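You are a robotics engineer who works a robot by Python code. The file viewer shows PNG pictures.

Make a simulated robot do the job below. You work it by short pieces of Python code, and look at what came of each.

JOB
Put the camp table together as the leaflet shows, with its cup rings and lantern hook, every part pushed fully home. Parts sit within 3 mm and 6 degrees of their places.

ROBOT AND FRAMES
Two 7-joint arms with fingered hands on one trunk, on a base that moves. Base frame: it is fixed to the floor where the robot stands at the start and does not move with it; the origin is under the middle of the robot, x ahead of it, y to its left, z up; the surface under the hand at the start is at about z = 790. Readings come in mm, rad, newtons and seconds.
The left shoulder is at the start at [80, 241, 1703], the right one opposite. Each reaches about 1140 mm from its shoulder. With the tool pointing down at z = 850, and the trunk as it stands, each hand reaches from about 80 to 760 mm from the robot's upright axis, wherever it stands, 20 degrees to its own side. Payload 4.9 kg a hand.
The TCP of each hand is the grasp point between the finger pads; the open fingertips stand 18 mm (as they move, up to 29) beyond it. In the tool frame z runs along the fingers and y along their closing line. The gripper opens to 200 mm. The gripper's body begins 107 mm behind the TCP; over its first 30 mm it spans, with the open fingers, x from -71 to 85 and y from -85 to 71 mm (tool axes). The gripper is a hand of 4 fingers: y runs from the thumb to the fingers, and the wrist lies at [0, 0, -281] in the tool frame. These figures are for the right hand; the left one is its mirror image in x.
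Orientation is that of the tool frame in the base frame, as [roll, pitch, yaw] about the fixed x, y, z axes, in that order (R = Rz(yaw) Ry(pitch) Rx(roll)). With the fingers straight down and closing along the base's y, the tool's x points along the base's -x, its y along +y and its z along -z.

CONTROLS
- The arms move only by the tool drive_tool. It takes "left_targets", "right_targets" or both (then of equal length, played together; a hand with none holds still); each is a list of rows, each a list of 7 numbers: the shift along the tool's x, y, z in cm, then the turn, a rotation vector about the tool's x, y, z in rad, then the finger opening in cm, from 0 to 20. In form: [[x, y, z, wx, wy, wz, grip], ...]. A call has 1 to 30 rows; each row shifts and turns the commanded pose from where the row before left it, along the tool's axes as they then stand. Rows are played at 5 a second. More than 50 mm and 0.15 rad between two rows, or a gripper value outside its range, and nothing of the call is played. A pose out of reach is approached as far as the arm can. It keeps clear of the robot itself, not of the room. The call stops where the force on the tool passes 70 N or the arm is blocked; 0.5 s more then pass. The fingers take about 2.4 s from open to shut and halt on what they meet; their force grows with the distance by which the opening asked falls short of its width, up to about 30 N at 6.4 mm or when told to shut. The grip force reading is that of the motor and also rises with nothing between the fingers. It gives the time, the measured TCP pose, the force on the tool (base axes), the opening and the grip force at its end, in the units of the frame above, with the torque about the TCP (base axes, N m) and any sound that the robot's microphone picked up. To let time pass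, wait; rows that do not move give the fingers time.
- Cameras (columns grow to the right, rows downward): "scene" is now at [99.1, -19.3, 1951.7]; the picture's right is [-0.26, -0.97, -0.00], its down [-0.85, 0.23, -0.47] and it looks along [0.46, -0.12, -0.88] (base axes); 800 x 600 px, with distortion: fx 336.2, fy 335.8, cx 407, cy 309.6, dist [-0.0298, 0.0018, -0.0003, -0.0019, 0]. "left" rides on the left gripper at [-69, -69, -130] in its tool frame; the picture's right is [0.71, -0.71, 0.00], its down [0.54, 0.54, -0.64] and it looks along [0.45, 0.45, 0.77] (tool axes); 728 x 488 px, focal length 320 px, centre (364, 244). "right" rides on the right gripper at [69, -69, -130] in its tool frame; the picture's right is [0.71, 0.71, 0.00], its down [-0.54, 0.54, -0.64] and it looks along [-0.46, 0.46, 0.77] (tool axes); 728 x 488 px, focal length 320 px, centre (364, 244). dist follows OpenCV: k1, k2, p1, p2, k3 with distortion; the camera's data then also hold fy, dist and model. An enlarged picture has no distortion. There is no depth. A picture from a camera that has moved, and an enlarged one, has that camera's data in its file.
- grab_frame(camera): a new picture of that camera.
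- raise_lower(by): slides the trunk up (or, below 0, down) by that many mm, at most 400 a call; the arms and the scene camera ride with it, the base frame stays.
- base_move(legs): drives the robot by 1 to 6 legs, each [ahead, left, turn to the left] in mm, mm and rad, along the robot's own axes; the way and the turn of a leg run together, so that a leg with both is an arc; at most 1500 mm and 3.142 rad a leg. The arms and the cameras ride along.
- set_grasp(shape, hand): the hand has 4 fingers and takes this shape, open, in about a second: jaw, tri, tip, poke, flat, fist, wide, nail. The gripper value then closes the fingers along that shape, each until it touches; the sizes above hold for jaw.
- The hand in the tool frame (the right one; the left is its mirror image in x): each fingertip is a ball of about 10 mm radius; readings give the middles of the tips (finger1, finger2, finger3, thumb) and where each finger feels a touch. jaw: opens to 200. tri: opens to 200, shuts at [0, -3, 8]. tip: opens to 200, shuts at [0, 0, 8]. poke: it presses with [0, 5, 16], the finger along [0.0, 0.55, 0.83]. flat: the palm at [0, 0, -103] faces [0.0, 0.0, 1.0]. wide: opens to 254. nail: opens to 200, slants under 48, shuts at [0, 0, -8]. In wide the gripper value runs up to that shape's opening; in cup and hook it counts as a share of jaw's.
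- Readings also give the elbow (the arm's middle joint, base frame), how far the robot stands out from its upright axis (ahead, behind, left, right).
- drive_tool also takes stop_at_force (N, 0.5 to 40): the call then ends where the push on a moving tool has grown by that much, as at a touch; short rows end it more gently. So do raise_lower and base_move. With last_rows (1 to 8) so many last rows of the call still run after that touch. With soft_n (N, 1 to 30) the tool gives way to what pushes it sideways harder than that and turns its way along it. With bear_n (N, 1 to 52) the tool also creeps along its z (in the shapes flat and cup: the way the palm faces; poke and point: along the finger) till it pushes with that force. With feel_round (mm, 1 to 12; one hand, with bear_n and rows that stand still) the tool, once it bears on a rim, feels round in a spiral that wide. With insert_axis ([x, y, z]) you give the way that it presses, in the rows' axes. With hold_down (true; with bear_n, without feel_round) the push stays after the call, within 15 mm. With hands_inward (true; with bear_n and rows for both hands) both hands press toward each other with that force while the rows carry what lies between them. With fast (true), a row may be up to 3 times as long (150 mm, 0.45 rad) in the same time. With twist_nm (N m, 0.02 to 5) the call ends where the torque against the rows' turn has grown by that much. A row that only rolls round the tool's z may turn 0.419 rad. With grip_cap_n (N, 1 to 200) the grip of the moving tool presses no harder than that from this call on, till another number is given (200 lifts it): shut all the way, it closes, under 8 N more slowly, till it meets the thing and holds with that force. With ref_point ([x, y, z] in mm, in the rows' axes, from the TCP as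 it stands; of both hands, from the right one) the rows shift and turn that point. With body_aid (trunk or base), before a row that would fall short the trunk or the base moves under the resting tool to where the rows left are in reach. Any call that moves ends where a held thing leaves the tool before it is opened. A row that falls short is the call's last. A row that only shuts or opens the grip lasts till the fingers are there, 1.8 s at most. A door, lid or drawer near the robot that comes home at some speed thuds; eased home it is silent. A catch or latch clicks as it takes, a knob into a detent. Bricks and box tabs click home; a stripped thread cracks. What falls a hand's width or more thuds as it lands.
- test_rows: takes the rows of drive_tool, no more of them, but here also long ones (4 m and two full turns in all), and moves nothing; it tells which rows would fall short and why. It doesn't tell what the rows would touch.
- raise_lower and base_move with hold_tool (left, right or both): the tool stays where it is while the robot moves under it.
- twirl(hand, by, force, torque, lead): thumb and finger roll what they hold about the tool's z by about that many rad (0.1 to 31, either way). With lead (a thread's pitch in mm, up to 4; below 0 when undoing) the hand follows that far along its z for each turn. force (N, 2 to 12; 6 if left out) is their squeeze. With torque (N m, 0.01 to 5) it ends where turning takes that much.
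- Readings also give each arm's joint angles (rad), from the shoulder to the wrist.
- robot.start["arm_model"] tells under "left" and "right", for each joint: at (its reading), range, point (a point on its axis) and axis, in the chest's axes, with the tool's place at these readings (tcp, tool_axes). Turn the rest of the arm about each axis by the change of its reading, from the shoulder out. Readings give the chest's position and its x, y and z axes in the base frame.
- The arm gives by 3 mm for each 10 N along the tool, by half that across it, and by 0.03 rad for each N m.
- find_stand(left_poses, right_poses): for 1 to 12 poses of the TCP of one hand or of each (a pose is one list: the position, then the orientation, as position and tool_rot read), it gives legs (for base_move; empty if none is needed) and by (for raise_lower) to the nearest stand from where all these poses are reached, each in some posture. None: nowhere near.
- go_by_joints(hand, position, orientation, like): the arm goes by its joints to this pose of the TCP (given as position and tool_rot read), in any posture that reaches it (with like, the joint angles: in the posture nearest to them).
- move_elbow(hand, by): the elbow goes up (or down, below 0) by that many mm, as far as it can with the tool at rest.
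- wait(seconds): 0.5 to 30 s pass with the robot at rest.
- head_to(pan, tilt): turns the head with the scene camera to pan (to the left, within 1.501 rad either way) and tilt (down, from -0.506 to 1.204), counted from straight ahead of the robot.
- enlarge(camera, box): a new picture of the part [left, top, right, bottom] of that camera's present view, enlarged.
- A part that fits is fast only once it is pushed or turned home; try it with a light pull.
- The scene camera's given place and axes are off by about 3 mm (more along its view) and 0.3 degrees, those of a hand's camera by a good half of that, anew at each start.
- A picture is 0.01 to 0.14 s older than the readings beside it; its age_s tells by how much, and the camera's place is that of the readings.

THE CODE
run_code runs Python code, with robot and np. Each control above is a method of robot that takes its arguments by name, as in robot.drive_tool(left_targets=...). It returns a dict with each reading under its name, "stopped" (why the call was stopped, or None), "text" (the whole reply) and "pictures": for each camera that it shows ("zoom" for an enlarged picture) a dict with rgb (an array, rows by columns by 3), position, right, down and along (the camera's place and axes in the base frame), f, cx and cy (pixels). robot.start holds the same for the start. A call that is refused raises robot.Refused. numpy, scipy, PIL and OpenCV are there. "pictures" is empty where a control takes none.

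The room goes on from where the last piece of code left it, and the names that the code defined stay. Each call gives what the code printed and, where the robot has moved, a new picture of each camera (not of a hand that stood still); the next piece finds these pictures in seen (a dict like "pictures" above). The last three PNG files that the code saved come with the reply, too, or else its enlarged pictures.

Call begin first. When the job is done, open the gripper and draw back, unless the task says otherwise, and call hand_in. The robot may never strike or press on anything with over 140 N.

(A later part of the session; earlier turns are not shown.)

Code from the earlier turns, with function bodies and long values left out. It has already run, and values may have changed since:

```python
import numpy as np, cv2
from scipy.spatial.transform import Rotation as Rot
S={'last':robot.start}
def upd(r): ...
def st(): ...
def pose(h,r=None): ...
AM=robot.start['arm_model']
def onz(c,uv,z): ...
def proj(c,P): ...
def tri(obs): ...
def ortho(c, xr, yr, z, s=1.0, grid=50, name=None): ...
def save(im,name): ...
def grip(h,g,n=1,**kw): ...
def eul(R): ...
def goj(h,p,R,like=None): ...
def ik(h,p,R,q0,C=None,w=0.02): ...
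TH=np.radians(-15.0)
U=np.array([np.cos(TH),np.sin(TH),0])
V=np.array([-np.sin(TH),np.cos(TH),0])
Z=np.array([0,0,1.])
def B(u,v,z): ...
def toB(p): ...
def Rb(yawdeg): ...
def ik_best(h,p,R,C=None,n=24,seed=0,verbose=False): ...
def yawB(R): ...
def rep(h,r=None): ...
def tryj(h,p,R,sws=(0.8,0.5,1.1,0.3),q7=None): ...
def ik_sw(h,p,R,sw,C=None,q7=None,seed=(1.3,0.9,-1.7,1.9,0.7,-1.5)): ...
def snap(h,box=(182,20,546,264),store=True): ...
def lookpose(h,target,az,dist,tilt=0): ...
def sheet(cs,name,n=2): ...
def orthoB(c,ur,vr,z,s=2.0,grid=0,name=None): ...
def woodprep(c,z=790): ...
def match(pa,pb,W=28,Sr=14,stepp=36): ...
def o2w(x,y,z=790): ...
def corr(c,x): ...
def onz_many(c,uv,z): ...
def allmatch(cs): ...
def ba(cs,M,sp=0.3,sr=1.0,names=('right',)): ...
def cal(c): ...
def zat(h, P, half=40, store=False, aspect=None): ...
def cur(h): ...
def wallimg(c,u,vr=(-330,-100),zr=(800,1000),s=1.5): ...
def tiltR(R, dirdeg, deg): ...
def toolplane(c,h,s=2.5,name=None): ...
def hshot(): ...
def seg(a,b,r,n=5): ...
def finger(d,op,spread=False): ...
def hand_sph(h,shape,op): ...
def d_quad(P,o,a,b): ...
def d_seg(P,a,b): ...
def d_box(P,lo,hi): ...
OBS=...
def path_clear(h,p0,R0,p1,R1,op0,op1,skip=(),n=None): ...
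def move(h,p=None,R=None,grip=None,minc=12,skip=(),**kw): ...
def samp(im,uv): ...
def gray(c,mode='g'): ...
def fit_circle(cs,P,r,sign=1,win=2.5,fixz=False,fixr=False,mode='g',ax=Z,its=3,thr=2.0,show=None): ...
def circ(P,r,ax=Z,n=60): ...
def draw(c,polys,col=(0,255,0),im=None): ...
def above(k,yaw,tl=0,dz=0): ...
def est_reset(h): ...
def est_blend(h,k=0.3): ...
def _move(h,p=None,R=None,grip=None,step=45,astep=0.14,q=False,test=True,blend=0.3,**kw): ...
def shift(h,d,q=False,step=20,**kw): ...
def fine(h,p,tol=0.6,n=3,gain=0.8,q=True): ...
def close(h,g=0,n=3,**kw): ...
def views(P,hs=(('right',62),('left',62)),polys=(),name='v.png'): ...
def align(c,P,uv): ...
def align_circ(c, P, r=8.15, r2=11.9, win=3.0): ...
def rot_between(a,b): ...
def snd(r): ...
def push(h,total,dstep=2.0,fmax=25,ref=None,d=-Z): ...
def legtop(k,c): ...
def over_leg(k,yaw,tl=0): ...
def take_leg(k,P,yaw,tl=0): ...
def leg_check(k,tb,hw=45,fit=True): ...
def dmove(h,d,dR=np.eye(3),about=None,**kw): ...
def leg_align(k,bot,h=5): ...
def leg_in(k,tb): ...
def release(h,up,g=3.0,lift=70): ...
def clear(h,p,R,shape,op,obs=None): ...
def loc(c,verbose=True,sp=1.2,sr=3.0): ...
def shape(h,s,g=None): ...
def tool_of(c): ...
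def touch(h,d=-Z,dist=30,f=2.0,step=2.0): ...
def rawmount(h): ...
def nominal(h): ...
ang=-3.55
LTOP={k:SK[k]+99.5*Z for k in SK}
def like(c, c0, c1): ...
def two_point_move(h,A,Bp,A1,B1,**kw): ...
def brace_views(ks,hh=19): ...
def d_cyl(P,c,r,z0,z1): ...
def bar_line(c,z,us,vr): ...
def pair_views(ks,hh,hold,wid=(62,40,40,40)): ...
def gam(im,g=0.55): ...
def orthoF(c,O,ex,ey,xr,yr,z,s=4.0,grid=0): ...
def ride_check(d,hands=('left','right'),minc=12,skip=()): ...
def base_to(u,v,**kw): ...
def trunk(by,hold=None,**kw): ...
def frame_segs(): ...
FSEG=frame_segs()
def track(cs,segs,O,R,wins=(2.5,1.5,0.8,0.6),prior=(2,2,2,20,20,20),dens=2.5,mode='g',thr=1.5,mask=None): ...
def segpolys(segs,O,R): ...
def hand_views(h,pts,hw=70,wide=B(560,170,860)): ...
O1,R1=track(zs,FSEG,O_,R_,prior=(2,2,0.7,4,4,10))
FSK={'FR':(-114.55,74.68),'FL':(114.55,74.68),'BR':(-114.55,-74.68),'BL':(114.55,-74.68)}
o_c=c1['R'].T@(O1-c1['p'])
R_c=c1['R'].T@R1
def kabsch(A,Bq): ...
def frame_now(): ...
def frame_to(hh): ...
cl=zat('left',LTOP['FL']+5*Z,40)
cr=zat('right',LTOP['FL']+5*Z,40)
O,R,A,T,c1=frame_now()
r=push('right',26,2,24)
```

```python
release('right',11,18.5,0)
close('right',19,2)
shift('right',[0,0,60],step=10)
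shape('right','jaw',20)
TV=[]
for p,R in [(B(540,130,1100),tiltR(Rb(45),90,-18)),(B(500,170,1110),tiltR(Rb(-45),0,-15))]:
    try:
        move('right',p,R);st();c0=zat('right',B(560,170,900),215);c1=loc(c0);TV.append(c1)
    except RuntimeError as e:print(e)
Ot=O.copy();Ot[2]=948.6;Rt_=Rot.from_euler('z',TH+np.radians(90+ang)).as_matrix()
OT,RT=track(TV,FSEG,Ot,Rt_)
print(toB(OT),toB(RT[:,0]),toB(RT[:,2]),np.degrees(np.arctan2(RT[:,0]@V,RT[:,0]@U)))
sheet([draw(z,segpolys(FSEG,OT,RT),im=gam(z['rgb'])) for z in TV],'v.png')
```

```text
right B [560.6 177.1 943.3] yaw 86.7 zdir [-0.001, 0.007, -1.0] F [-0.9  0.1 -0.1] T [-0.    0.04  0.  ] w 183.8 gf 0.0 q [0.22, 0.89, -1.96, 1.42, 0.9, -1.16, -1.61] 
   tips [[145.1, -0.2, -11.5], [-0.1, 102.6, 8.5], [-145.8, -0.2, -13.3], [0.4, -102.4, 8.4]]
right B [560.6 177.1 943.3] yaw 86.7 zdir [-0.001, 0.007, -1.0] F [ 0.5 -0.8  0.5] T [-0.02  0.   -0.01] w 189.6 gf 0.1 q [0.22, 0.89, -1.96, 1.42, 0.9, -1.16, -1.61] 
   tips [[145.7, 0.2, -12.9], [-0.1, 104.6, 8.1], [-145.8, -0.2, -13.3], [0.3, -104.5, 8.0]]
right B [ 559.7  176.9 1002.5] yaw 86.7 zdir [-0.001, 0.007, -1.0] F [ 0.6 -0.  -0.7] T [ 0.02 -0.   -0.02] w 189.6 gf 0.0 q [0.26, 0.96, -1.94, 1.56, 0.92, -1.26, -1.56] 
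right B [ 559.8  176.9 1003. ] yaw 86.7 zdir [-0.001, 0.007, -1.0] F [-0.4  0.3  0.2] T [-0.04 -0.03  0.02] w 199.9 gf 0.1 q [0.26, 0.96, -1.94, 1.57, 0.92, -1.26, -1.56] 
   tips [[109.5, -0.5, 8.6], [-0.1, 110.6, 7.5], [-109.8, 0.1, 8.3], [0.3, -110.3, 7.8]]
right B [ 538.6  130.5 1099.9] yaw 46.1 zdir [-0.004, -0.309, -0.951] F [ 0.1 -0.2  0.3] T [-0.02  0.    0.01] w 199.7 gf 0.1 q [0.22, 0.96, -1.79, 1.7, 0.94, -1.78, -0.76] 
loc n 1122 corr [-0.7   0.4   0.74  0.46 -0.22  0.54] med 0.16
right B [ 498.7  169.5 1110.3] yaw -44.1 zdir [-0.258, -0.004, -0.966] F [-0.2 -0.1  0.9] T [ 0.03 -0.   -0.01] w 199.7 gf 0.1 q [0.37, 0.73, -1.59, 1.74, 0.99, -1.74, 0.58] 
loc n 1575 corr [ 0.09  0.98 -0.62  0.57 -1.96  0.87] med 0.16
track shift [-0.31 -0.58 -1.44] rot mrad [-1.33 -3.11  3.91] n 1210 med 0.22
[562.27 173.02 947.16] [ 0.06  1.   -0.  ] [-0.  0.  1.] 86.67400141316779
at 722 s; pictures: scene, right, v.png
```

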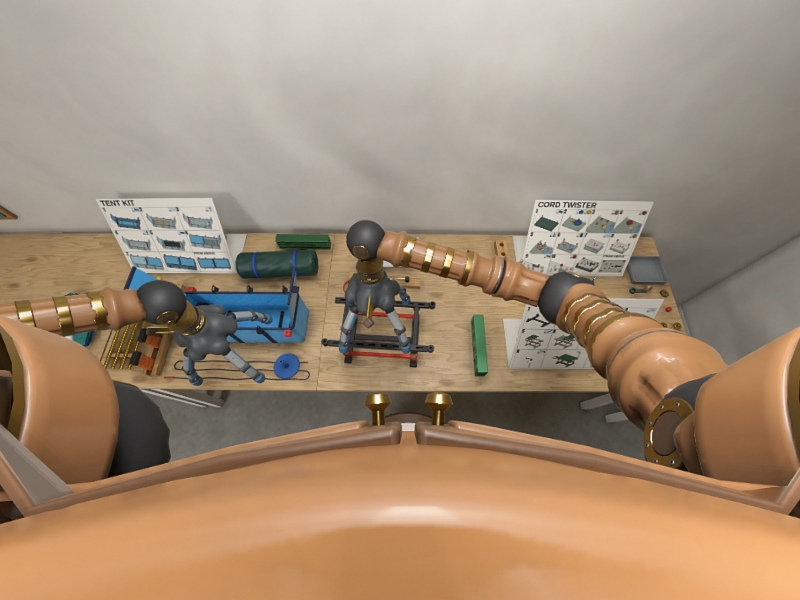

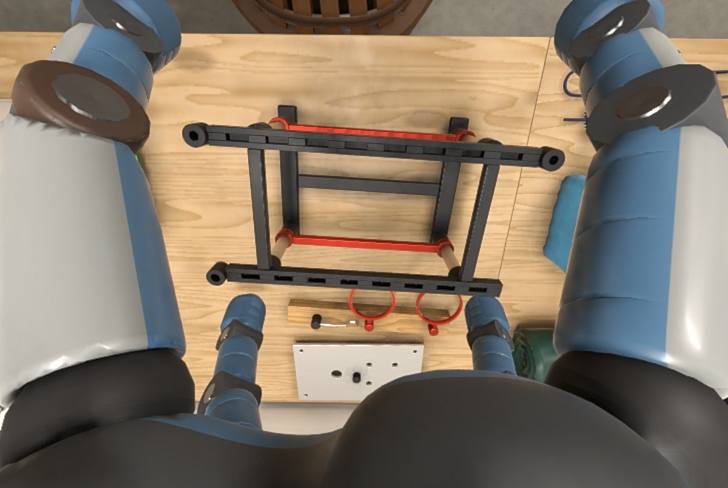

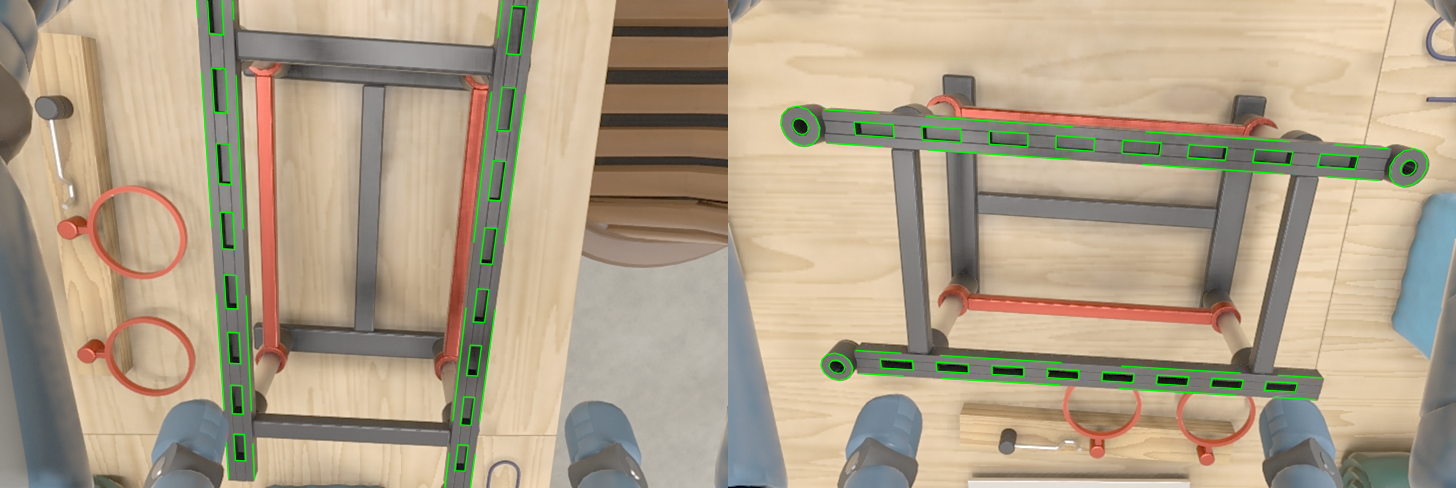

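```python
RT=Rot.from_euler('z',TH+np.radians(86.63)).as_matrix()
def TF(x,y,z=0): return OT+RT@np.array([x,y,z],float)
def d_obox(P,O,R,half):
    return np.linalg.norm(np.maximum(np.abs((P-O)@R)-np.array(half),0),axis=1)
OBS['table']=lambda P:d_obox(P,TF(0,0,-70),RT,(176,104,78))
del OBS['stackR']
move('right',B(480,-60,1080),Rb(-20))
base_to(20,100)
shape('right','tip',5.0)
SC0=B(530.2,-165.3,854.3)
move('right',SC0+B(0,20,150),Rb(-0.4))
move('right',SC0+Z*45,Rb(-0.4),minc=8);st()
c0=zat('right',SC0,230);c1=loc(c0)
zs=[like(zat('right',SC0+du*U,62),c0,c1) for du in (-95,0,95)]
Rs=Rot.from_euler('z',TH+np.radians(-0.4)).as_matrix()
save(np.vstack([orthoF(z,SC0,Rs[:,0],Rs[:,1],xr,(-25,25),854.3,10,10) for z,xr in zip(zs,((-115,-25),(-45,45),(25,115)))]),'v.png')
```

```text
right B [ 480.4  -59.  1080.2] yaw -19.8 zdir [-0.002, 0.003, -1.0] F [0.3 0.6 0.6] T [-0.02  0.03  0.01] w 199.7 gf 0.0 q [1.05, 0.98, -2.2, 2.15, 0.74, -1.47, 0.12] 
robot B [ 15.56 103.04   0.  ] -14.495832216809827 None
right B [ 425.6  -34.1 1078.7] yaw -19.8 zdir [-0.002, 0.001, -1.0] F [ 0.5 -0.5 -0.1] T [-0.   -0.03  0.  ] w 48.3 gf 0.1 q [1.05, 0.98, -2.2, 2.16, 0.74, -1.47, 0.13] 
   tips [[145.5, -1.1, -12.8], [0.2, 34.7, 8.5], [-145.9, 0.1, -12.5], [-0.1, -34.0, 8.1]]
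right B [ 532.9 -145.9  999.9] yaw -0.6 zdir [-0.003, -0.001, -1.0] F [ 0.4 -0.8 -0.6] T [-0.    0.04  0.03] w 48.3 gf 0.0 q [1.03, 1.11, -2.21, 1.79, 0.92, -1.13, -0.48] 
right B [ 530.8 -164.4  896.9] yaw -0.6 zdir [-0.001, -0.001, -1.0] F [-0.1  0.2  0.1] T [-0.01  0.02 -0.02] w 48.3 gf 0.1 q [1.0, 0.98, -2.27, 1.53, 0.87, -0.98, -0.59] 
loc n 575 corr [1.18 0.59 1.81 1.23 0.77 0.4 ] med 0.13
at 733 s; pictures: scene, right, left, v.png
```

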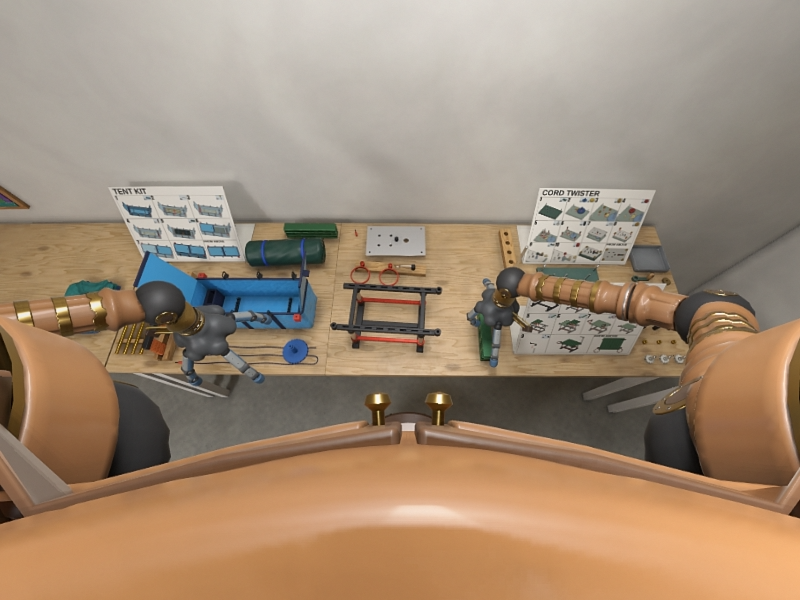

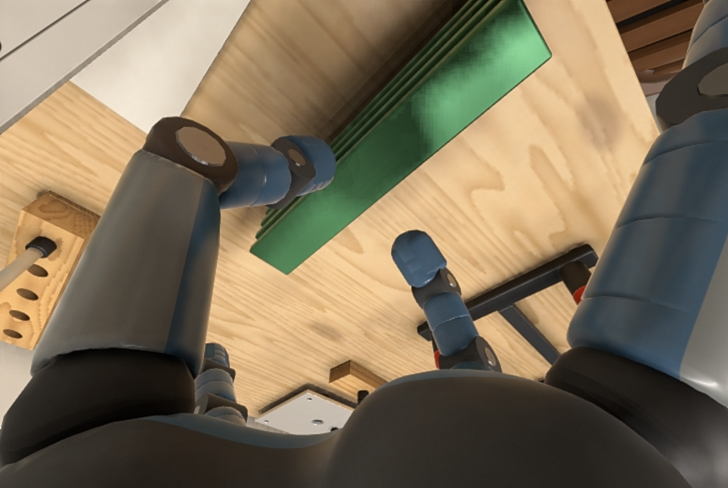

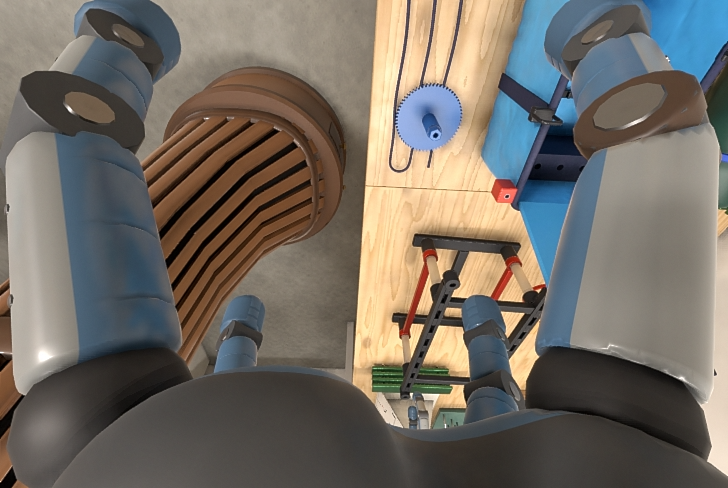

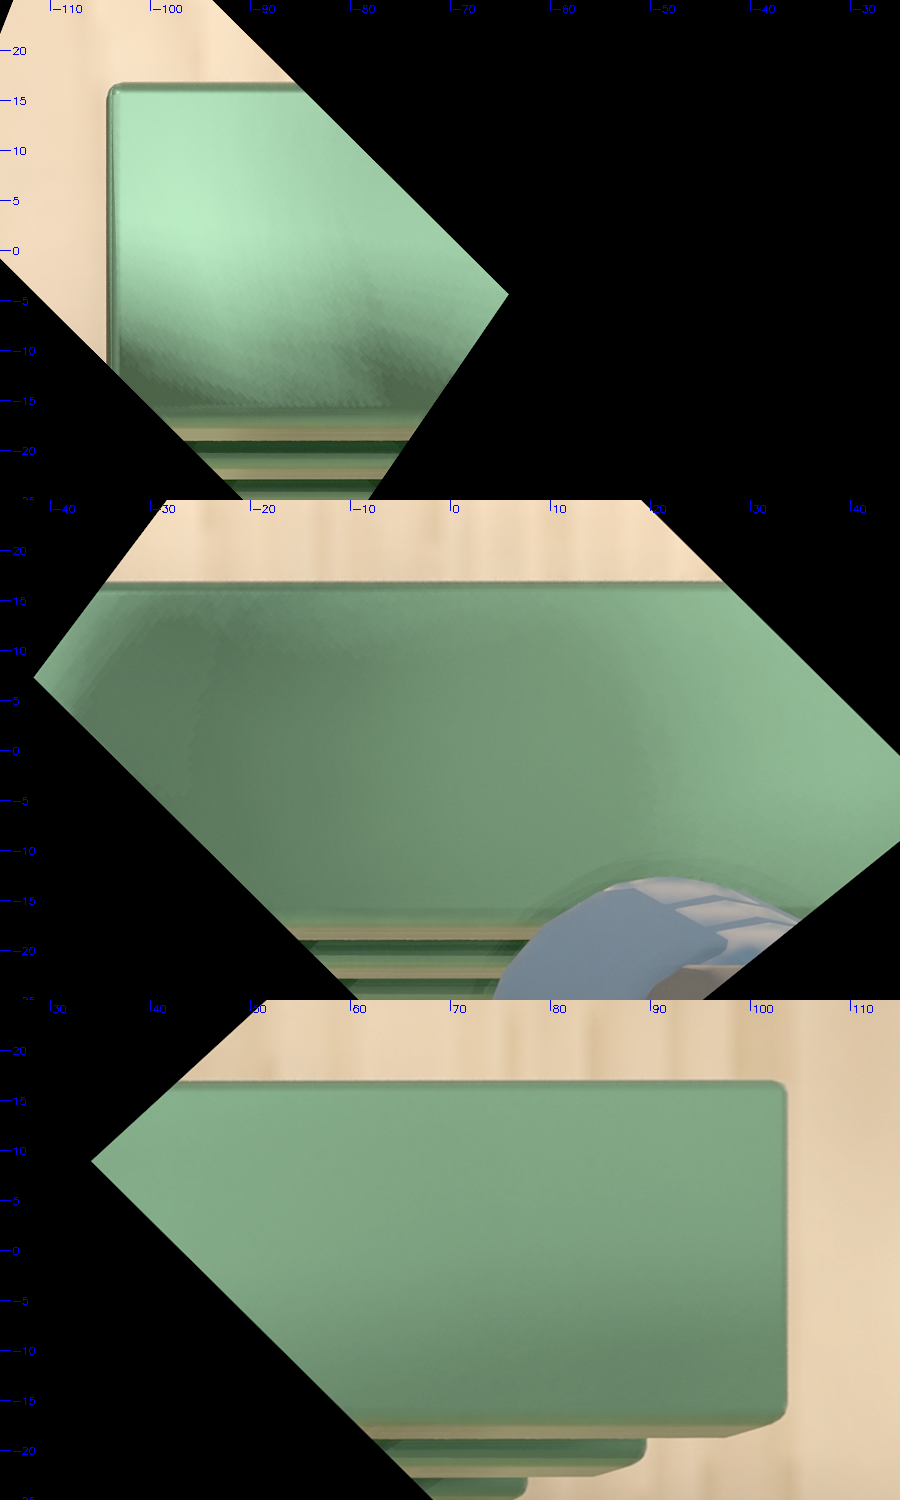

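```python
pt,Rt=tool_of(c1);print(toB(pt-SC0),yawB(Rt),toB(Rt[:,2]))
e=SC0+Z*(-3.5+8)-pt
shift('right',e*[1,1,0]+Z*(e[2]+10),step=10,stop_at_force=2);st()
c1=loc(zat('right',SC0,230));pt,Rt=tool_of(c1);e=SC0+Z*(-3.5+8)-pt;print(toB(e))
shift('right',e,step=5,stop_at_force=2)
r=close('right',2.0,4,grip_cap_n=8);print(r.get('right_touch'))
r=upd(robot.wait(seconds=2));print(r['right_fingertips'],r.get('right_touch'),r['right_mean force'])
est_reset('right');shift('right',[0,0,15],step=4);r=st();print(r['right_fingertips'],r.get('right_touch'),r['right_mean force'])
```

```text
[ 3.1   0.65 43.02] -0.4845974991561731 [ 0. -0. -1.]
right B [ 529.8 -167.4  869.7] yaw -0.5 zdir [-0.0, -0.003, -1.0] F [0.7 0.7 0.2] T [ 0.02 -0.   -0.01] w 48.3 gf 0.1 q [0.99, 0.94, -2.28, 1.45, 0.86, -0.94, -0.61] 
loc n 625 corr [ 0.68  2.29  0.52 -0.79 -0.32 -0.32] med 0.11
[ -0.37   0.74 -10.35]
right B [ 528.6 -166.   858.8] yaw -0.5 zdir [-0.0, -0.003, -1.0] F [-0.6 -0.4 -0.2] T [ 0.01 -0.02 -0.02] w 48.3 gf 0.0 q [0.98, 0.93, -2.29, 1.42, 0.87, -0.92, -0.61] 
right B [ 528.8 -165.9  859. ] yaw -0.5 zdir [-0.0, -0.003, -1.0] F [0.1 0.1 0. ] T [ 0.01  0.03 -0.04] w 31.6 gf 7.7 q [0.98, 0.93, -2.29, 1.42, 0.86, -0.92, -0.61] 
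   tips [[120.9, -0.3, 4.1], [-0.3, 24.3, 7.8], [-120.1, 0.3, 3.8], [0.1, -24.9, 8.2]]
[None, [0.1, 17.1, 7.4], None, [0.1, -16.6, 8.5]]
[[116.0, 0.5, 6.3], [-0.3, 24.3, 7.8], [-115.4, -0.4, 6.5], [0.1, -24.9, 8.2]] [None, [0.0, 18.3, 7.3], None, [0.2, -16.9, 8.0]] [0.1, -0.02, 0.04]
right B [ 528.5 -165.3  873.6] yaw -0.5 zdir [0.001, -0.003, -1.0] F [-0.6  0.5 -0.3] T [ 0.01 -0.03 -0.01] w 31.6 gf 7.9 q [0.99, 0.95, -2.28, 1.47, 0.86, -0.94, -0.6] 
[[116.0, 0.5, 6.3], [-0.3, 24.3, 7.8], [-115.4, -0.4, 6.5], [0.1, -24.9, 8.2]] [None, [-0.3, 17.8, 8.3], None, [-0.5, -16.5, 8.9]] [-0.09, 0.04, -0.35]
at 742 s; pictures: scene, right, 969_zoom.png
```

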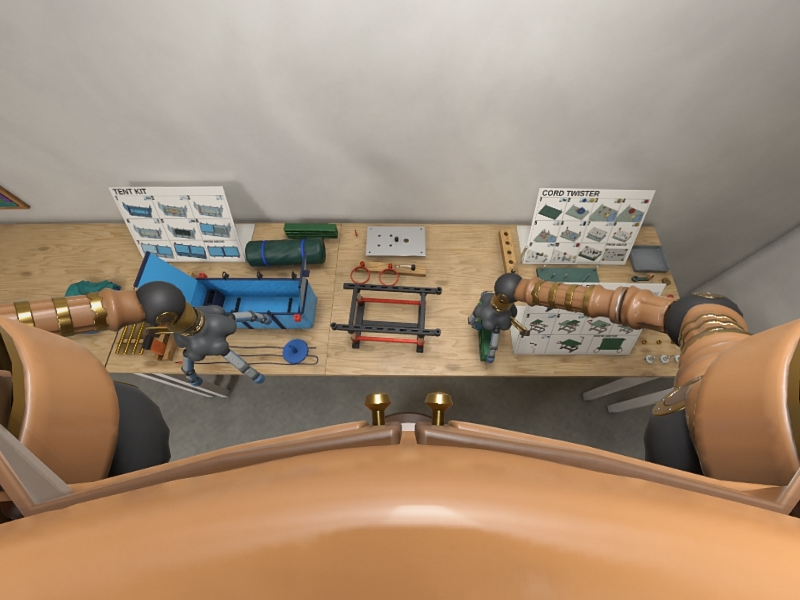

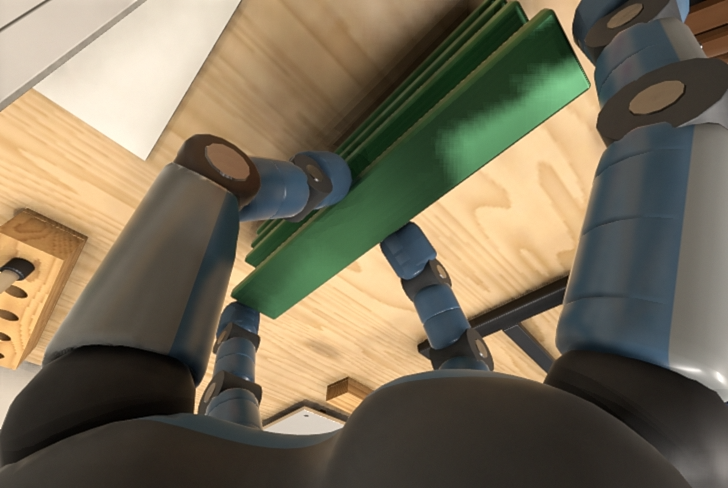

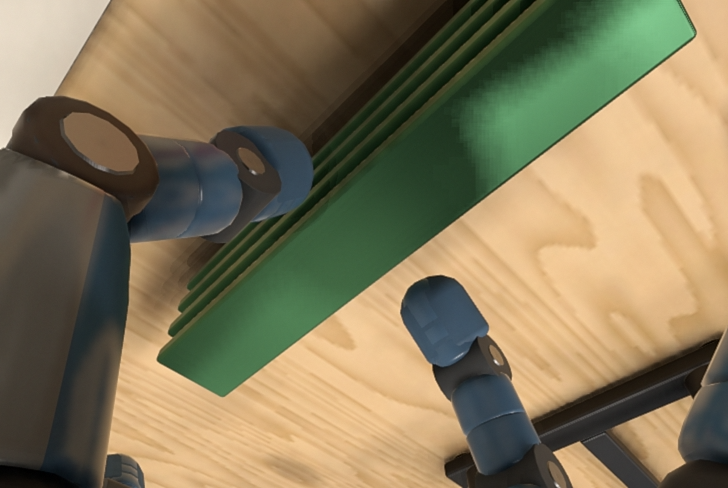

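```python
import inspect
st()
rep('right'); rep('left')
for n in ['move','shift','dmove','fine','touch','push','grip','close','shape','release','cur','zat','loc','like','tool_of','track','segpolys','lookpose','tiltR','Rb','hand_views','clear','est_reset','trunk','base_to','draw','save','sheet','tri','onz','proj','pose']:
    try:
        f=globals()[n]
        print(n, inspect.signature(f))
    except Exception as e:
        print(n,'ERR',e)
print(OBS.keys() if hasattr(OBS,'keys') else [o[0] for o in OBS])
```

```text
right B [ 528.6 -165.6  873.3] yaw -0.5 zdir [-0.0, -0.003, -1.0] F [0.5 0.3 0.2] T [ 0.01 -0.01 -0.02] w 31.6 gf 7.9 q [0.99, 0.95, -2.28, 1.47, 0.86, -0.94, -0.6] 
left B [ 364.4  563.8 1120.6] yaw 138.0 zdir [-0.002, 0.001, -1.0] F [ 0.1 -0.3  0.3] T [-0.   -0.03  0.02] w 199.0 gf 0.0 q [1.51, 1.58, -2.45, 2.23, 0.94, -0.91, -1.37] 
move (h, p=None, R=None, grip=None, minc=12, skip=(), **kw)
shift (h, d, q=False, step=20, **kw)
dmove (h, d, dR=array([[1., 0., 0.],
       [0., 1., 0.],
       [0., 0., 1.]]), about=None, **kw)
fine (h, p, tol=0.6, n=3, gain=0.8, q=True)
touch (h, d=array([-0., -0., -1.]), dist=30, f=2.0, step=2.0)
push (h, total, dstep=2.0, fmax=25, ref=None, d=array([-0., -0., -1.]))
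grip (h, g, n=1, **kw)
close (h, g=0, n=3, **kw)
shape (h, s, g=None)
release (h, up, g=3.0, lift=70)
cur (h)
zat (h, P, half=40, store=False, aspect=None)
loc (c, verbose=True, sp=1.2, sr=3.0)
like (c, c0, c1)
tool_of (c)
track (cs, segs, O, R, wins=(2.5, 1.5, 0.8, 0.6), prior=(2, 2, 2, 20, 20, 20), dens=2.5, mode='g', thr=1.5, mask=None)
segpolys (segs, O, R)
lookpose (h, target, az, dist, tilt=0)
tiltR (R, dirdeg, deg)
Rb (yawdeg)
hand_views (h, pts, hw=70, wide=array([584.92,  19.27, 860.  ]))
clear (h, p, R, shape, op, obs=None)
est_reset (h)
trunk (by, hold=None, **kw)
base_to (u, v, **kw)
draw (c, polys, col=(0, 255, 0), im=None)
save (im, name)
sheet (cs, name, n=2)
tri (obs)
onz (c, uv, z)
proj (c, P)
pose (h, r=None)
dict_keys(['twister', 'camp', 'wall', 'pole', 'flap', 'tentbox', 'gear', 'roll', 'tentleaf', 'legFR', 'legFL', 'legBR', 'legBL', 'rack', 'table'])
at 742 s; pictures: scene
```

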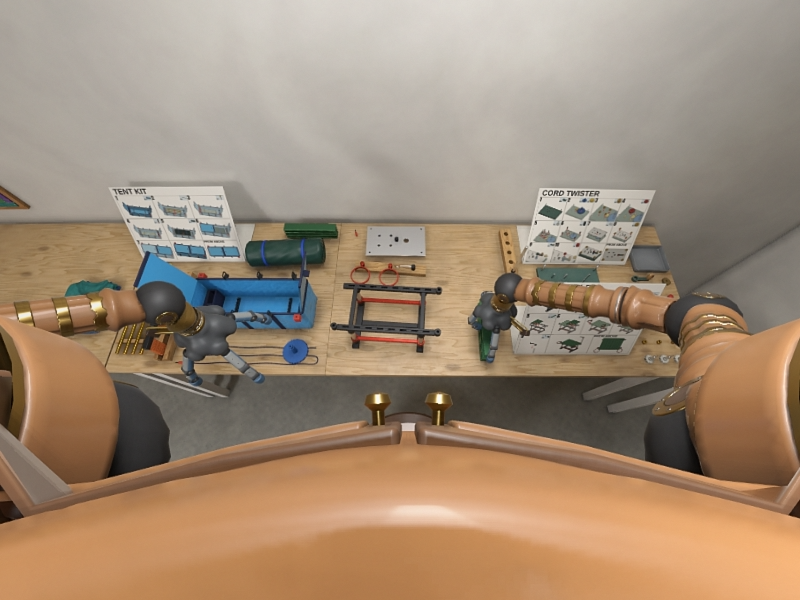

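```python
c=cur('right');save(c['rgb'],'a.png')
```

```text
at 742 s; pictures: a.png
```

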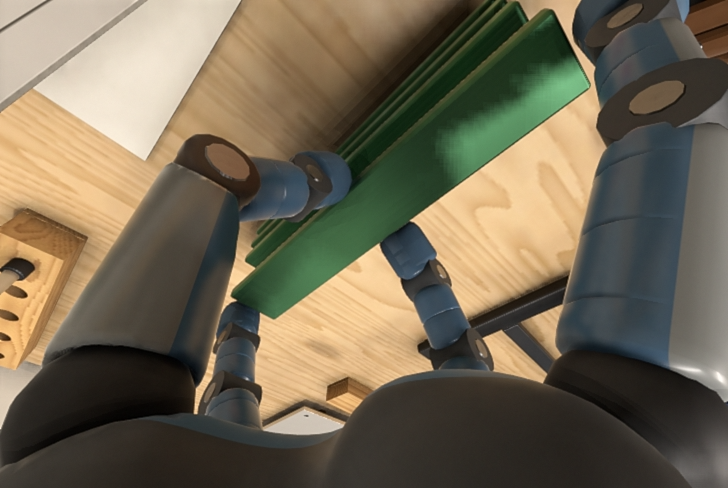

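```python
print(len(FSEG))
est_reset('right')
shift('right',[0,0,60],step=15)
move('right',B(520,-120,1040),Rb(-3.4),step=30)
move('right',B(540,150,1040),Rb(-3.4),step=30)
print(S['last']['robot x, y, heading'])
```

```text
152
right B [ 528.2 -164.9  934.1] yaw -0.5 zdir [0.001, -0.003, -1.0] F [-0.8  0.3 -0.3] T [-0.02 -0.04  0.  ] w 31.6 gf 8.1 q [1.03, 1.03, -2.27, 1.64, 0.87, -1.03, -0.55] 
right B [ 519.4 -120.2 1042.8] yaw -3.5 zdir [-0.001, 0.002, -1.0] F [ 0.7 -0.1 -0.6] T [-0.    0.04  0.  ] w 31.6 gf 8.2 q [1.03, 1.12, -2.17, 1.92, 0.91, -1.23, -0.36] 
right B [ 540.5  148.9 1040.6] yaw -3.4 zdir [-0.003, 0.002, -1.0] F [ 0.4 -0.4 -0.7] T [-0.01  0.02  0.03] w 31.6 gf 8.2 q [0.43, 0.92, -1.86, 1.65, 0.89, -1.39, -0.12] 
[42.0, 95.4, -0.254]
at 747 s; pictures: scene, right
```

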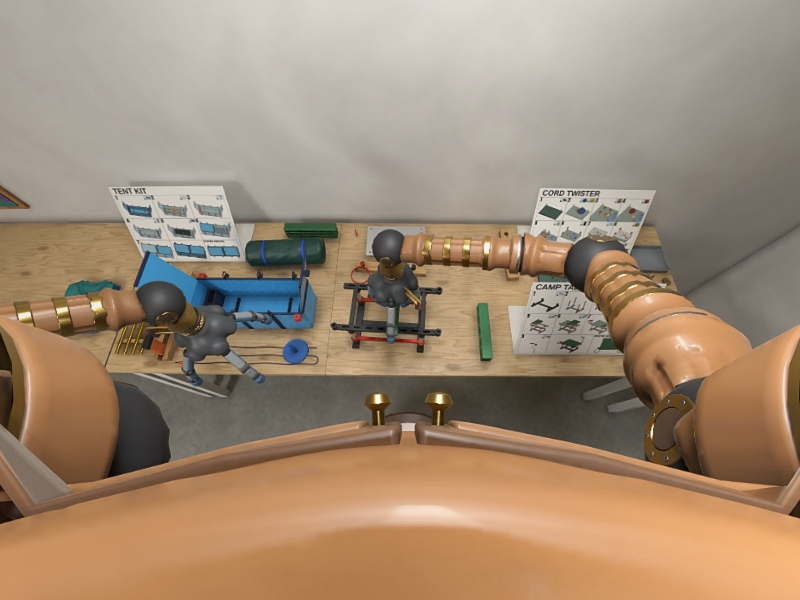

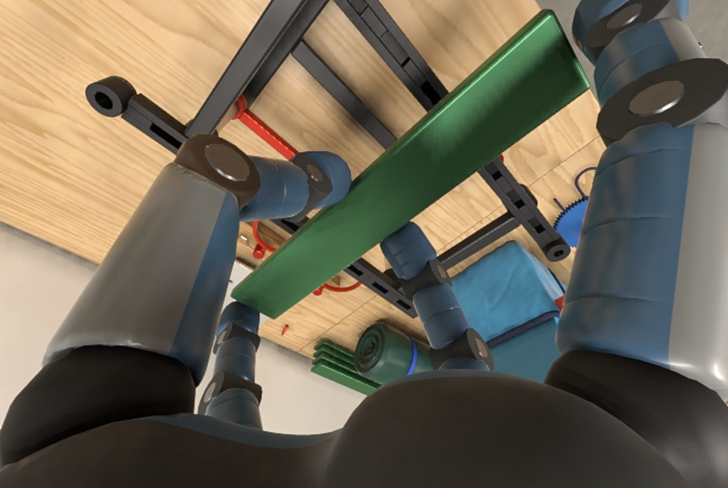

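```python
tgt=B(500,149,1030)
for az in (-90,-70,-50):
  for tilt in (-30,-45):
    for dist in (260,320):
        p,R=lookpose('left',tgt,az,dist,tilt)
        cl=clear('left',p,R,'jaw',200)
        print(az,tilt,dist,toB(p).round(0),{k:v for k,v in cl.items() if v<40})
```

```text
-90 -30 260 [ 500.  212. 1115.] {'other': -27.8}
-90 -30 320 [ 500.  262. 1150.] {'other': -6.4}
-90 -45 260 [ 500.  232. 1096.] {'flap': 22.5, 'other': -6.4}
-90 -45 320 [ 500.  289. 1117.] {'flap': 17.2, 'other': 12.9}
-70 -30 260 [ 478.  209. 1115.] {'other': -19.2}
-70 -30 320 [ 461.  255. 1150.] {'other': -5.2}
-70 -45 260 [ 471.  227. 1096.] {'other': -12.7}
-70 -45 320 [ 452.  280. 1117.] {'other': 20.4}
-50 -30 260 [ 459.  198. 1115.] {'other': -23.0}
-50 -30 320 [ 428.  235. 1150.] {'other': 5.8}
-50 -45 260 [ 446.  213. 1096.] {'other': -14.6}
-50 -45 320 [ 410.  256. 1117.] {'other': 38.8}
at 747 s; pictures: none, as the robot has not moved
```

```python
p,R=lookpose('left',B(490,149,1030),-45,330,-50)
print(toB(p),{k:v for k,v in clear('left',p,R,'jaw',200).items() if v<60})
est_reset('left')
move('left',B(340,480,1130),R)
move('left',p,R)
c=cur('left');z1=zat('left',B(466,153,1030),45)
save(c['rgb'],'a.png');save(z1['rgb'],'b.png')
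```

```text
[ 379.38  259.62 1106.6 ] {}
Traceback (most recent call last):
  File "code117", line 5, in <module>
    move('left',B(340,480,1130),R)
    ~~~~^^^^^^^^^^^^^^^^^^^^^^^^^^
  File "code34", line 22, in move
    return _move(h,p,R,grip,**kw)
  File "code41", line 17, in _move
    if not t.startswith('every row is in reach'): raise RuntimeError('not in reach: '+t)
                                                  ^^^^^^^^^^^^^^^^^^^^^^^^^^^^^^^^^^^^^^
RuntimeError: not in reach: left hand would fall short: row 7, 8, 9 (row 7: joint 1, 3 at its end (1 is at the shoulder); short by 5.0 mm and 0.052 rad; another posture of the arm reaches the last pose; with body_aid the robot looks for a place from which the rows are in reach)
left fingertips at the last pose, as now bent (base frame): [[364.0, 375.0, 1065.0], [413.0, 289.0, 1184.0], [548.0, 367.0, 1184.0], [498.0, 454.0, 1065.0]]
at 747 s; pictures: scene
```

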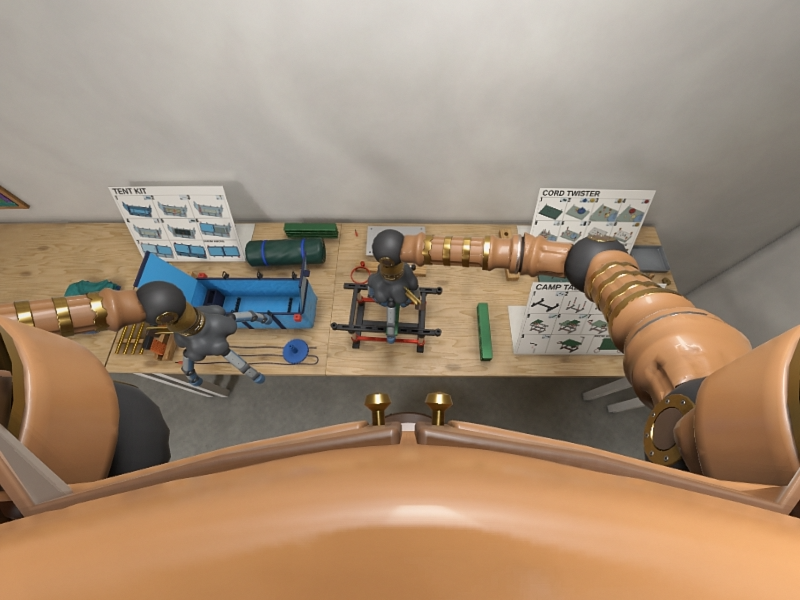

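```python
print(np.array(AM['left']['range']))
for tg in (B(490,149,1030),B(495,306,950),B(490,50,950)):
  for az in (-45,-70):
    p,R=lookpose('left',tg,az,330,-50)
    print(az,toB(p).round(0),{k:v for k,v in clear('left',p,R,'jaw',200).items() if v<40})
    for sw in (0.3,0.8,1.2):
        q,e,el=ik_sw('left',p,R,sw);print('   ',sw,q.round(2),round(e,1),toB(el).round(0))
```

```text
[[-1.87  1.87]
 [-1.15  2.16]
 [-2.57  2.57]
 [ 0.03  2.57]
 [-2.86  2.86]
 [-2.01  2.01]
 [-3.    3.  ]]
-45 [ 379.  260. 1107.] {}
    0.3 [ 1.85  1.03 -2.55  2.26  0.66 -0.55 -0.88] 57.1 [  15.  709. 1441.]
    0.8 [ 1.85  1.03 -2.55  2.26  0.66 -0.55 -0.88] 57.1 [  15.  709. 1441.]
    1.2 [ 1.85  1.03 -2.55  2.26  0.66 -0.55 -0.88] 57.1 [  15.  709. 1441.]
-70 [ 436.  296. 1107.] {}
    0.3 [ 1.85  0.97 -2.36  2.06  1.4  -0.71 -1.85] 0.2 [  25.  697. 1422.]
    0.8 [ 1.85  0.97 -2.36  2.06  1.4  -0.71 -1.85] 0.1 [  25.  697. 1422.]
    1.2 [ 1.85  0.97 -2.36  2.06  1.4  -0.71 -1.85] 0.0 [  25.  697. 1422.]
-45 [ 384.  417. 1027.] {}
    0.3 [ 1.85  1.15 -2.55  1.9   1.71 -0.28 -1.95] 43.3 [   7.  737. 1487.]
    0.8 [ 1.85  1.15 -2.55  1.9   1.71 -0.28 -1.95] 43.3 [   7.  737. 1487.]
    1.2 [ 1.85  1.15 -2.55  1.9   1.71 -0.28 -1.95] 43.3 [   7.  737. 1487.]
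-70 [ 441.  453. 1027.] {'flap': 0.0, 'tentbox': 37.0}
    0.3 [ 1.85  0.99 -2.28  1.66  1.88 -0.82 -2.45] 0.2 [  25.  706. 1434.]
    0.8 [ 1.85  0.99 -2.28  1.66  1.88 -0.82 -2.45] 0.1 [  25.  706. 1434.]
    1.2 [ 1.85  0.99 -2.28  1.66  1.88 -0.82 -2.45] 0.1 [  25.  706. 1434.]
-45 [ 379.  161. 1027.] {'other': 13.0}
    0.3 [ 1.35  0.89 -2.55  2.07  0.12 -0.63 -0.16] 81.3 [ 185.  664. 1392.]
    0.8 [ 1.35  0.89 -2.55  2.07  0.12 -0.63 -0.16] 81.3 [ 186.  664. 1392.]
    1.2 [ 1.35  0.89 -2.55  2.07  0.12 -0.63 -0.16] 81.3 [ 187.  664. 1392.]
-70 [ 436.  197. 1027.] {'legFL': 23.7, 'table': -5.3, 'other': 4.2}
    0.3 [ 1.85  0.73 -2.49  1.91  1.16 -0.67 -1.79] 0.1 [  42.  622. 1346.]
    0.8 [ 1.85  0.73 -2.49  1.91  1.16 -0.67 -1.79] 0.0 [  42.  622. 1347.]
    1.2 [ 1.67  0.83 -2.48  1.91  1.17 -0.51 -1.67] 0.0 [  87.  660. 1374.]
at 747 s; pictures: none, as the robot has not moved
```

```python
for db in (B(-85,0,0),B(-85,60,0),B(-130,60,0)):
  print('base shift',toB(db))
  for tg in (B(495,306,950),B(490,190,950),B(485,50,950)):
    for az in (-45,-60):
      p,R=lookpose('left',tg,az,330,-45)
      q,e,el=ik_sw('left',p-db,R,0.6);print('  ',az,toB(p).round(0),q.round(2),round(e,1),{k:v for k,v in clear('left',p,R,'jaw',200).items() if v<30 and k!='other'})
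  for tg in (TF(128.8,0,10),TF(-128.8,0,10),B(530,-165,815)):
      q,e,el=ik_sw('right',tg-db,Rb(-3),0.8,seed=(0.6,0.9,-1.9,1.6,0.9,-1.3));print('   R',q.round(2),round(e,1))
```

```text
base shift [-85.  -0.   0.]
   -45 [ 390.  411. 1040.] [ 1.85  1.05 -2.44  1.93  1.13 -0.38 -1.39] 0.1 {}
   -60 [ 420.  435. 1040.] [ 1.85  0.9  -2.19  1.76  1.52 -0.78 -2.  ] 0.1 {'flap': 13.5}
   -45 [ 385.  295. 1040.] [ 1.85  0.89 -2.52  2.03  0.6  -0.49 -0.93] 0.1 {}
   -60 [ 415.  319. 1040.] [ 1.85  0.8  -2.3   1.89  1.19 -0.74 -1.7 ] 0.1 {}
   -45 [ 380.  155. 1040.] [ 1.37  0.85 -2.55  2.04 -0.06 -0.65 -0.05] 3.5 {}
   -60 [ 410.  179. 1040.] [ 1.85  0.6  -2.42  1.95  0.8  -0.78 -1.4 ] 0.0 {'table': 14.2}
   R [-0.36  0.8  -0.98  0.62  0.69 -1.22 -0.62] 0.0
   R [ 0.53  0.59 -1.44  1.3   0.6  -1.41 -0.74] 0.0
   R [ 0.83  0.49 -1.43  0.97  0.55 -1.11 -1.19] 0.0
base shift [-85.  60.   0.]
   -45 [ 390.  411. 1040.] [ 1.85  0.97 -2.48  1.99  0.83 -0.43 -1.12] 0.1 {}
   -60 [ 420.  435. 1040.] [ 1.85  0.85 -2.24  1.83  1.35 -0.75 -1.85] 0.1 {'flap': 13.5}
   -45 [ 385.  295. 1040.] [ 1.71  0.85 -2.55  2.04  0.33 -0.54 -0.62] 3.5 {}
   -60 [ 415.  319. 1040.] [ 1.85  0.72 -2.35  1.92  1.02 -0.75 -1.56] 0.1 {}
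   -45 [ 380.  155. 1040.] [ 1.44  0.68 -2.55  2.01 -0.04 -0.73 -0.21] 0.1 {}
   -60 [ 410.  179. 1040.] [ 1.8   0.52 -2.46  1.94  0.66 -0.8  -1.28] 0.0 {'table': 14.2}
   R [-0.13  0.72 -1.1   0.87  0.66 -1.3  -0.6 ] 0.0
   R [ 0.69  0.58 -1.49  1.35  0.59 -1.43 -0.82] 0.0
   R [ 0.9   0.49 -1.4   0.94  0.55 -1.1  -1.31] 0.0
base shift [-130.   60.    0.]
   -45 [ 390.  411. 1040.] [ 1.85  0.86 -2.36  1.92  0.94 -0.55 -1.28] 0.1 {}
   -60 [ 420.  435. 1040.] [ 1.85  0.68 -2.08  1.75  1.28 -0.93 -1.89] 0.1 {'flap': 13.5}
   -45 [ 385.  295. 1040.] [ 1.85  0.7  -2.46  1.98  0.56 -0.64 -0.99] 0.0 {}
   -60 [ 415.  319. 1040.] [ 1.85  0.58 -2.21  1.84  1.03 -0.89 -1.66] 0.0 {}
   -45 [ 380.  155. 1040.] [ 1.63  0.53 -2.49  1.95  0.18 -0.74 -0.61] 0.0 {}
   -60 [ 410.  179. 1040.] [ 1.66  0.47 -2.29  1.86  0.72 -0.83 -1.32] 0.0 {'table': 14.2}
   R [-0.27  0.81 -0.97  0.59  0.69 -1.22 -0.73] 0.0
   R [ 0.54  0.62 -1.34  1.19  0.61 -1.39 -0.89] 0.0
   R [ 0.65  0.56 -1.18  0.72  0.6  -1.04 -1.38] 0.0
at 747 s; pictures: none, as the robot has not moved
```

```python
def look2(h,target,az,dist,elev,off=48):
    yaw=az-45 if h=='right' else az-135
    R=Rb(yaw); d=np.cos(np.radians(az))*U+np.sin(np.radians(az))*V
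    tilt=-(90-elev-off)
    R=Rot.from_rotvec(np.cross(Z,d)*np.radians(tilt)).as_matrix()@R
    a=np.radians(90-elev); look=d*np.sin(a)-Z*np.cos(a)
    cam=np.array(target)-look*dist
    o=np.array([69,-69,-130.]) if h=='right' else np.array([-69,-69,-130.])
    return cam-R@o,R
for db in (B(0,0,0),B(-60,0,0)):
  print('base shift',toB(db))
  for tg in (B(490,149,1030),B(495,306,950),B(490,190,950),B(485,50,950)):
    for az in (-45,-60):
      p,R=look2('left',tg,az,340,22,50)
      q,e,el=ik_sw('left',p-db,R,0.9);print('  ',az,toB(p).round(0),q.round(2),round(e,1),{k:v for k,v in clear('left',p,R,'jaw',200).items() if v<30})
```

```text
base shift [0. 0. 0.]
   -45 [ 361.  278. 1064.] [ 1.54  0.98 -2.55  2.31  0.37 -1.15 -0.37] 3.9 {'other': 20.9}
   -60 [ 399.  307. 1064.] [ 1.85  0.8  -2.42  2.23  0.59 -1.27 -1.11] 0.0 {}
   -45 [366. 435. 984.] [ 1.85  1.05 -2.54  2.05  0.6  -0.84 -0.88] 0.1 {}
   -60 [404. 464. 984.] [ 1.85  0.99 -2.37  1.94  0.86 -0.94 -1.41] 0.1 {'flap': 21.6}
   -45 [361. 319. 984.] [ 1.71  0.9  -2.55  2.09  0.47 -1.04 -0.68] 21.3 {}
   -60 [399. 348. 984.] [ 1.85  0.83 -2.46  2.03  0.62 -1.07 -1.21] 0.0 {}
   -45 [356. 179. 984.] [ 1.07  0.88 -2.55  2.08  0.24 -1.11  0.04] 6.2 {'other': 14.1}
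   -60 [394. 208. 984.] [ 1.53  0.72 -2.5   2.04  0.42 -1.12 -0.8 ] 0.0 {'table': 28.5, 'other': 12.6}
base shift [-60.  -0.   0.]
   -45 [ 361.  278. 1064.] [ 1.73  0.77 -2.42  2.22  0.45 -1.28 -0.71] 0.0 {'other': 20.9}
   -60 [ 399.  307. 1064.] [ 1.72  0.73 -2.25  2.13  0.65 -1.32 -1.15] 0.0 {}
   -45 [366. 435. 984.] [ 1.85  0.92 -2.39  1.97  0.69 -0.97 -1.04] 0.1 {}
   -60 [404. 464. 984.] [ 1.85  0.81 -2.19  1.84  0.86 -1.11 -1.55] 0.1 {'flap': 21.6}
   -45 [361. 319. 984.] [ 1.85  0.75 -2.48  2.03  0.46 -1.11 -0.88] 0.0 {}
   -60 [399. 348. 984.] [ 1.84  0.67 -2.3   1.93  0.65 -1.19 -1.36] 0.0 {}
   -45 [356. 179. 984.] [ 1.34  0.71 -2.44  2.01  0.31 -1.15 -0.37] 0.0 {'other': 14.1}
   -60 [394. 208. 984.] [ 1.43  0.68 -2.32  1.94  0.51 -1.14 -0.89] 0.0 {'table': 28.5, 'other': 12.6}
at 747 s; pictures: none, as the robot has not moved
```

```python
base_to(-55,130)
st();rep('right');rep('left')
move('right',B(540,149,1040),Rb(-3.4),step=30)
p,R=look2('left',B(490,149,1030),-55,350,20,50)
move('left',B(380,470,1100),R)
move('left',p,R)
c=cur('left');z1=zat('left',B(466,153,1030),45)
save(c['rgb'],'a.png');save(z1['rgb'],'b.png')
```

```text
robot B [-53.77 130.74   0.  ] -14.610423775835992 None
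right B [ 469.   178.5 1040.7] yaw -3.3 zdir [-0.002, 0.003, -1.0] F [ 0.5 -0.2  0. ] T [-0.03 -0.01  0.01] w 31.6 gf 8.1 q [0.43, 0.92, -1.86, 1.66, 0.89, -1.39, -0.12] 
left B [ 293.   591.7 1121.6] yaw 138.0 zdir [-0.001, 0.002, -1.0] F [-0.2  0.7 -0.1] T [ 0.02 -0.    0.  ] w 199.0 gf 0.0 q [1.51, 1.58, -2.44, 2.24, 0.94, -0.91, -1.37] 
right B [ 537.8  148.4 1039.6] yaw -3.1 zdir [-0.003, 0.001, -1.0] F [-0.4 -0.3 -0.7] T [ 0.01 -0.02 -0.01] w 31.6 gf 8.3 q [0.42, 0.96, -1.81, 1.51, 0.96, -1.34, -0.27] 
left B [ 384.4  470.3 1100.3] yaw 168.1 zdir [0.194, -0.277, -0.941] F [-0.8  0.4  0.1] T [-0.02 -0.03  0.03] w 199.0 gf 0.1 q [1.58, 1.27, -2.3, 2.15, 0.94, -0.84, -0.97] 
left B [ 382.3  307.2 1059.6] yaw 168.2 zdir [0.192, -0.275, -0.942] F [-1.4 -0.7  0. ] T [ 0.01  0.02 -0.03] w 199.0 gf 0.1 q [1.43, 0.96, -2.33, 2.15, 0.61, -1.07, -0.69]
at 754 s; pictures: scene, left, a.png, b.png
```

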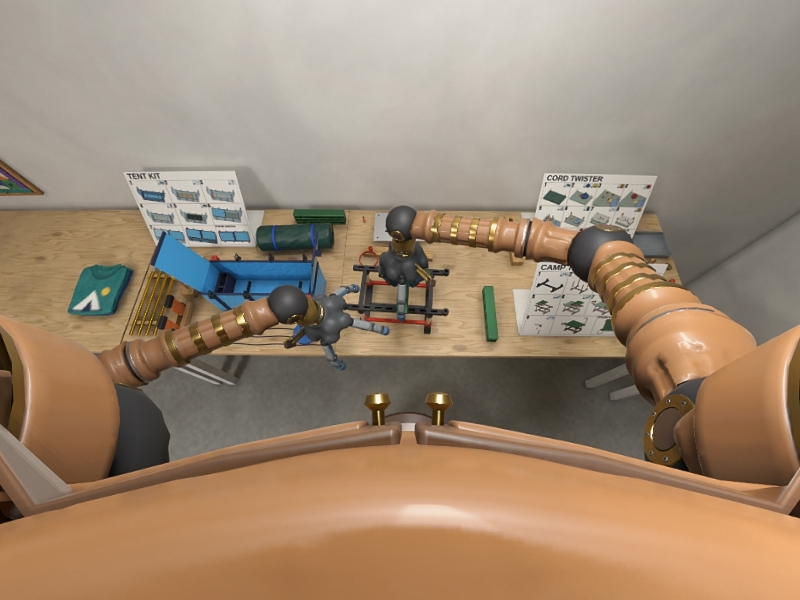

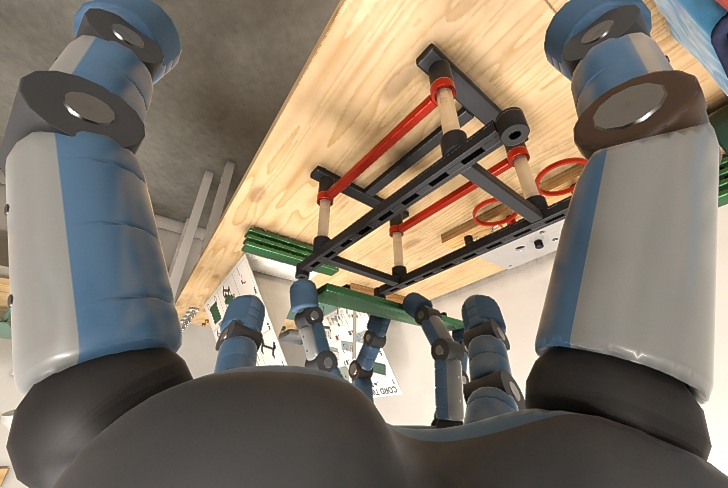

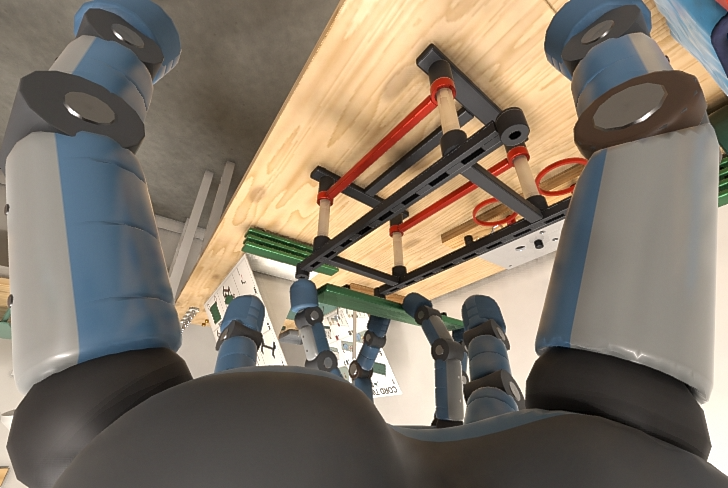

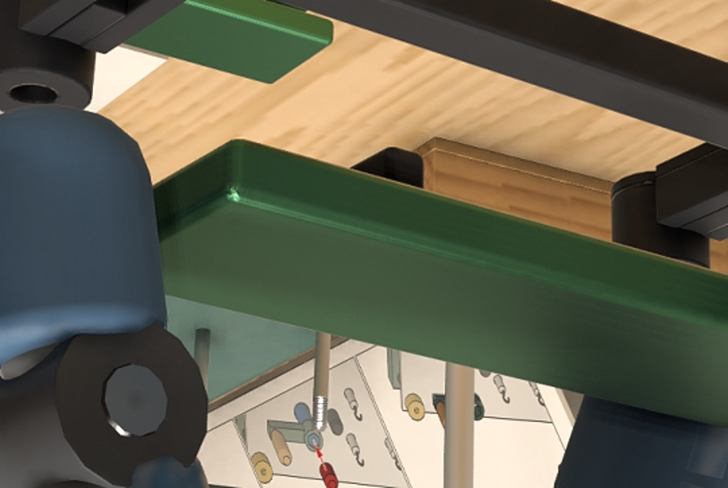

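```python
move('right',B(540,160,1060),tiltR(Rb(-3.4),86.6,25),astep=0.08)
pr,Rr=pose('right')
zA=zat('left',pr+Rr@[74.5,0,15],30);zB=zat('left',pr+Rr@[-74.5,0,15],22);zC=zat('left',pr+Rr@[0,0,10],130)
save(zA['rgb'][::-1,::-1],'a.png');save(zB['rgb'][::-1,::-1],'b.png');save(zC['rgb'][::-1,::-1],'c.png')
```

```text
right B [ 537.1  159.9 1059.8] yaw -3.1 zdir [0.026, 0.419, -0.907] F [-1.2 -0.7 -0.2] T [-0.01 -0.02 -0.01] w 31.6 gf 8.4 q [0.72, 0.86, -1.82, 1.64, 1.04, -1.04, -0.52]
at 757 s; pictures: scene, right, a.png, b.png, c.png
```

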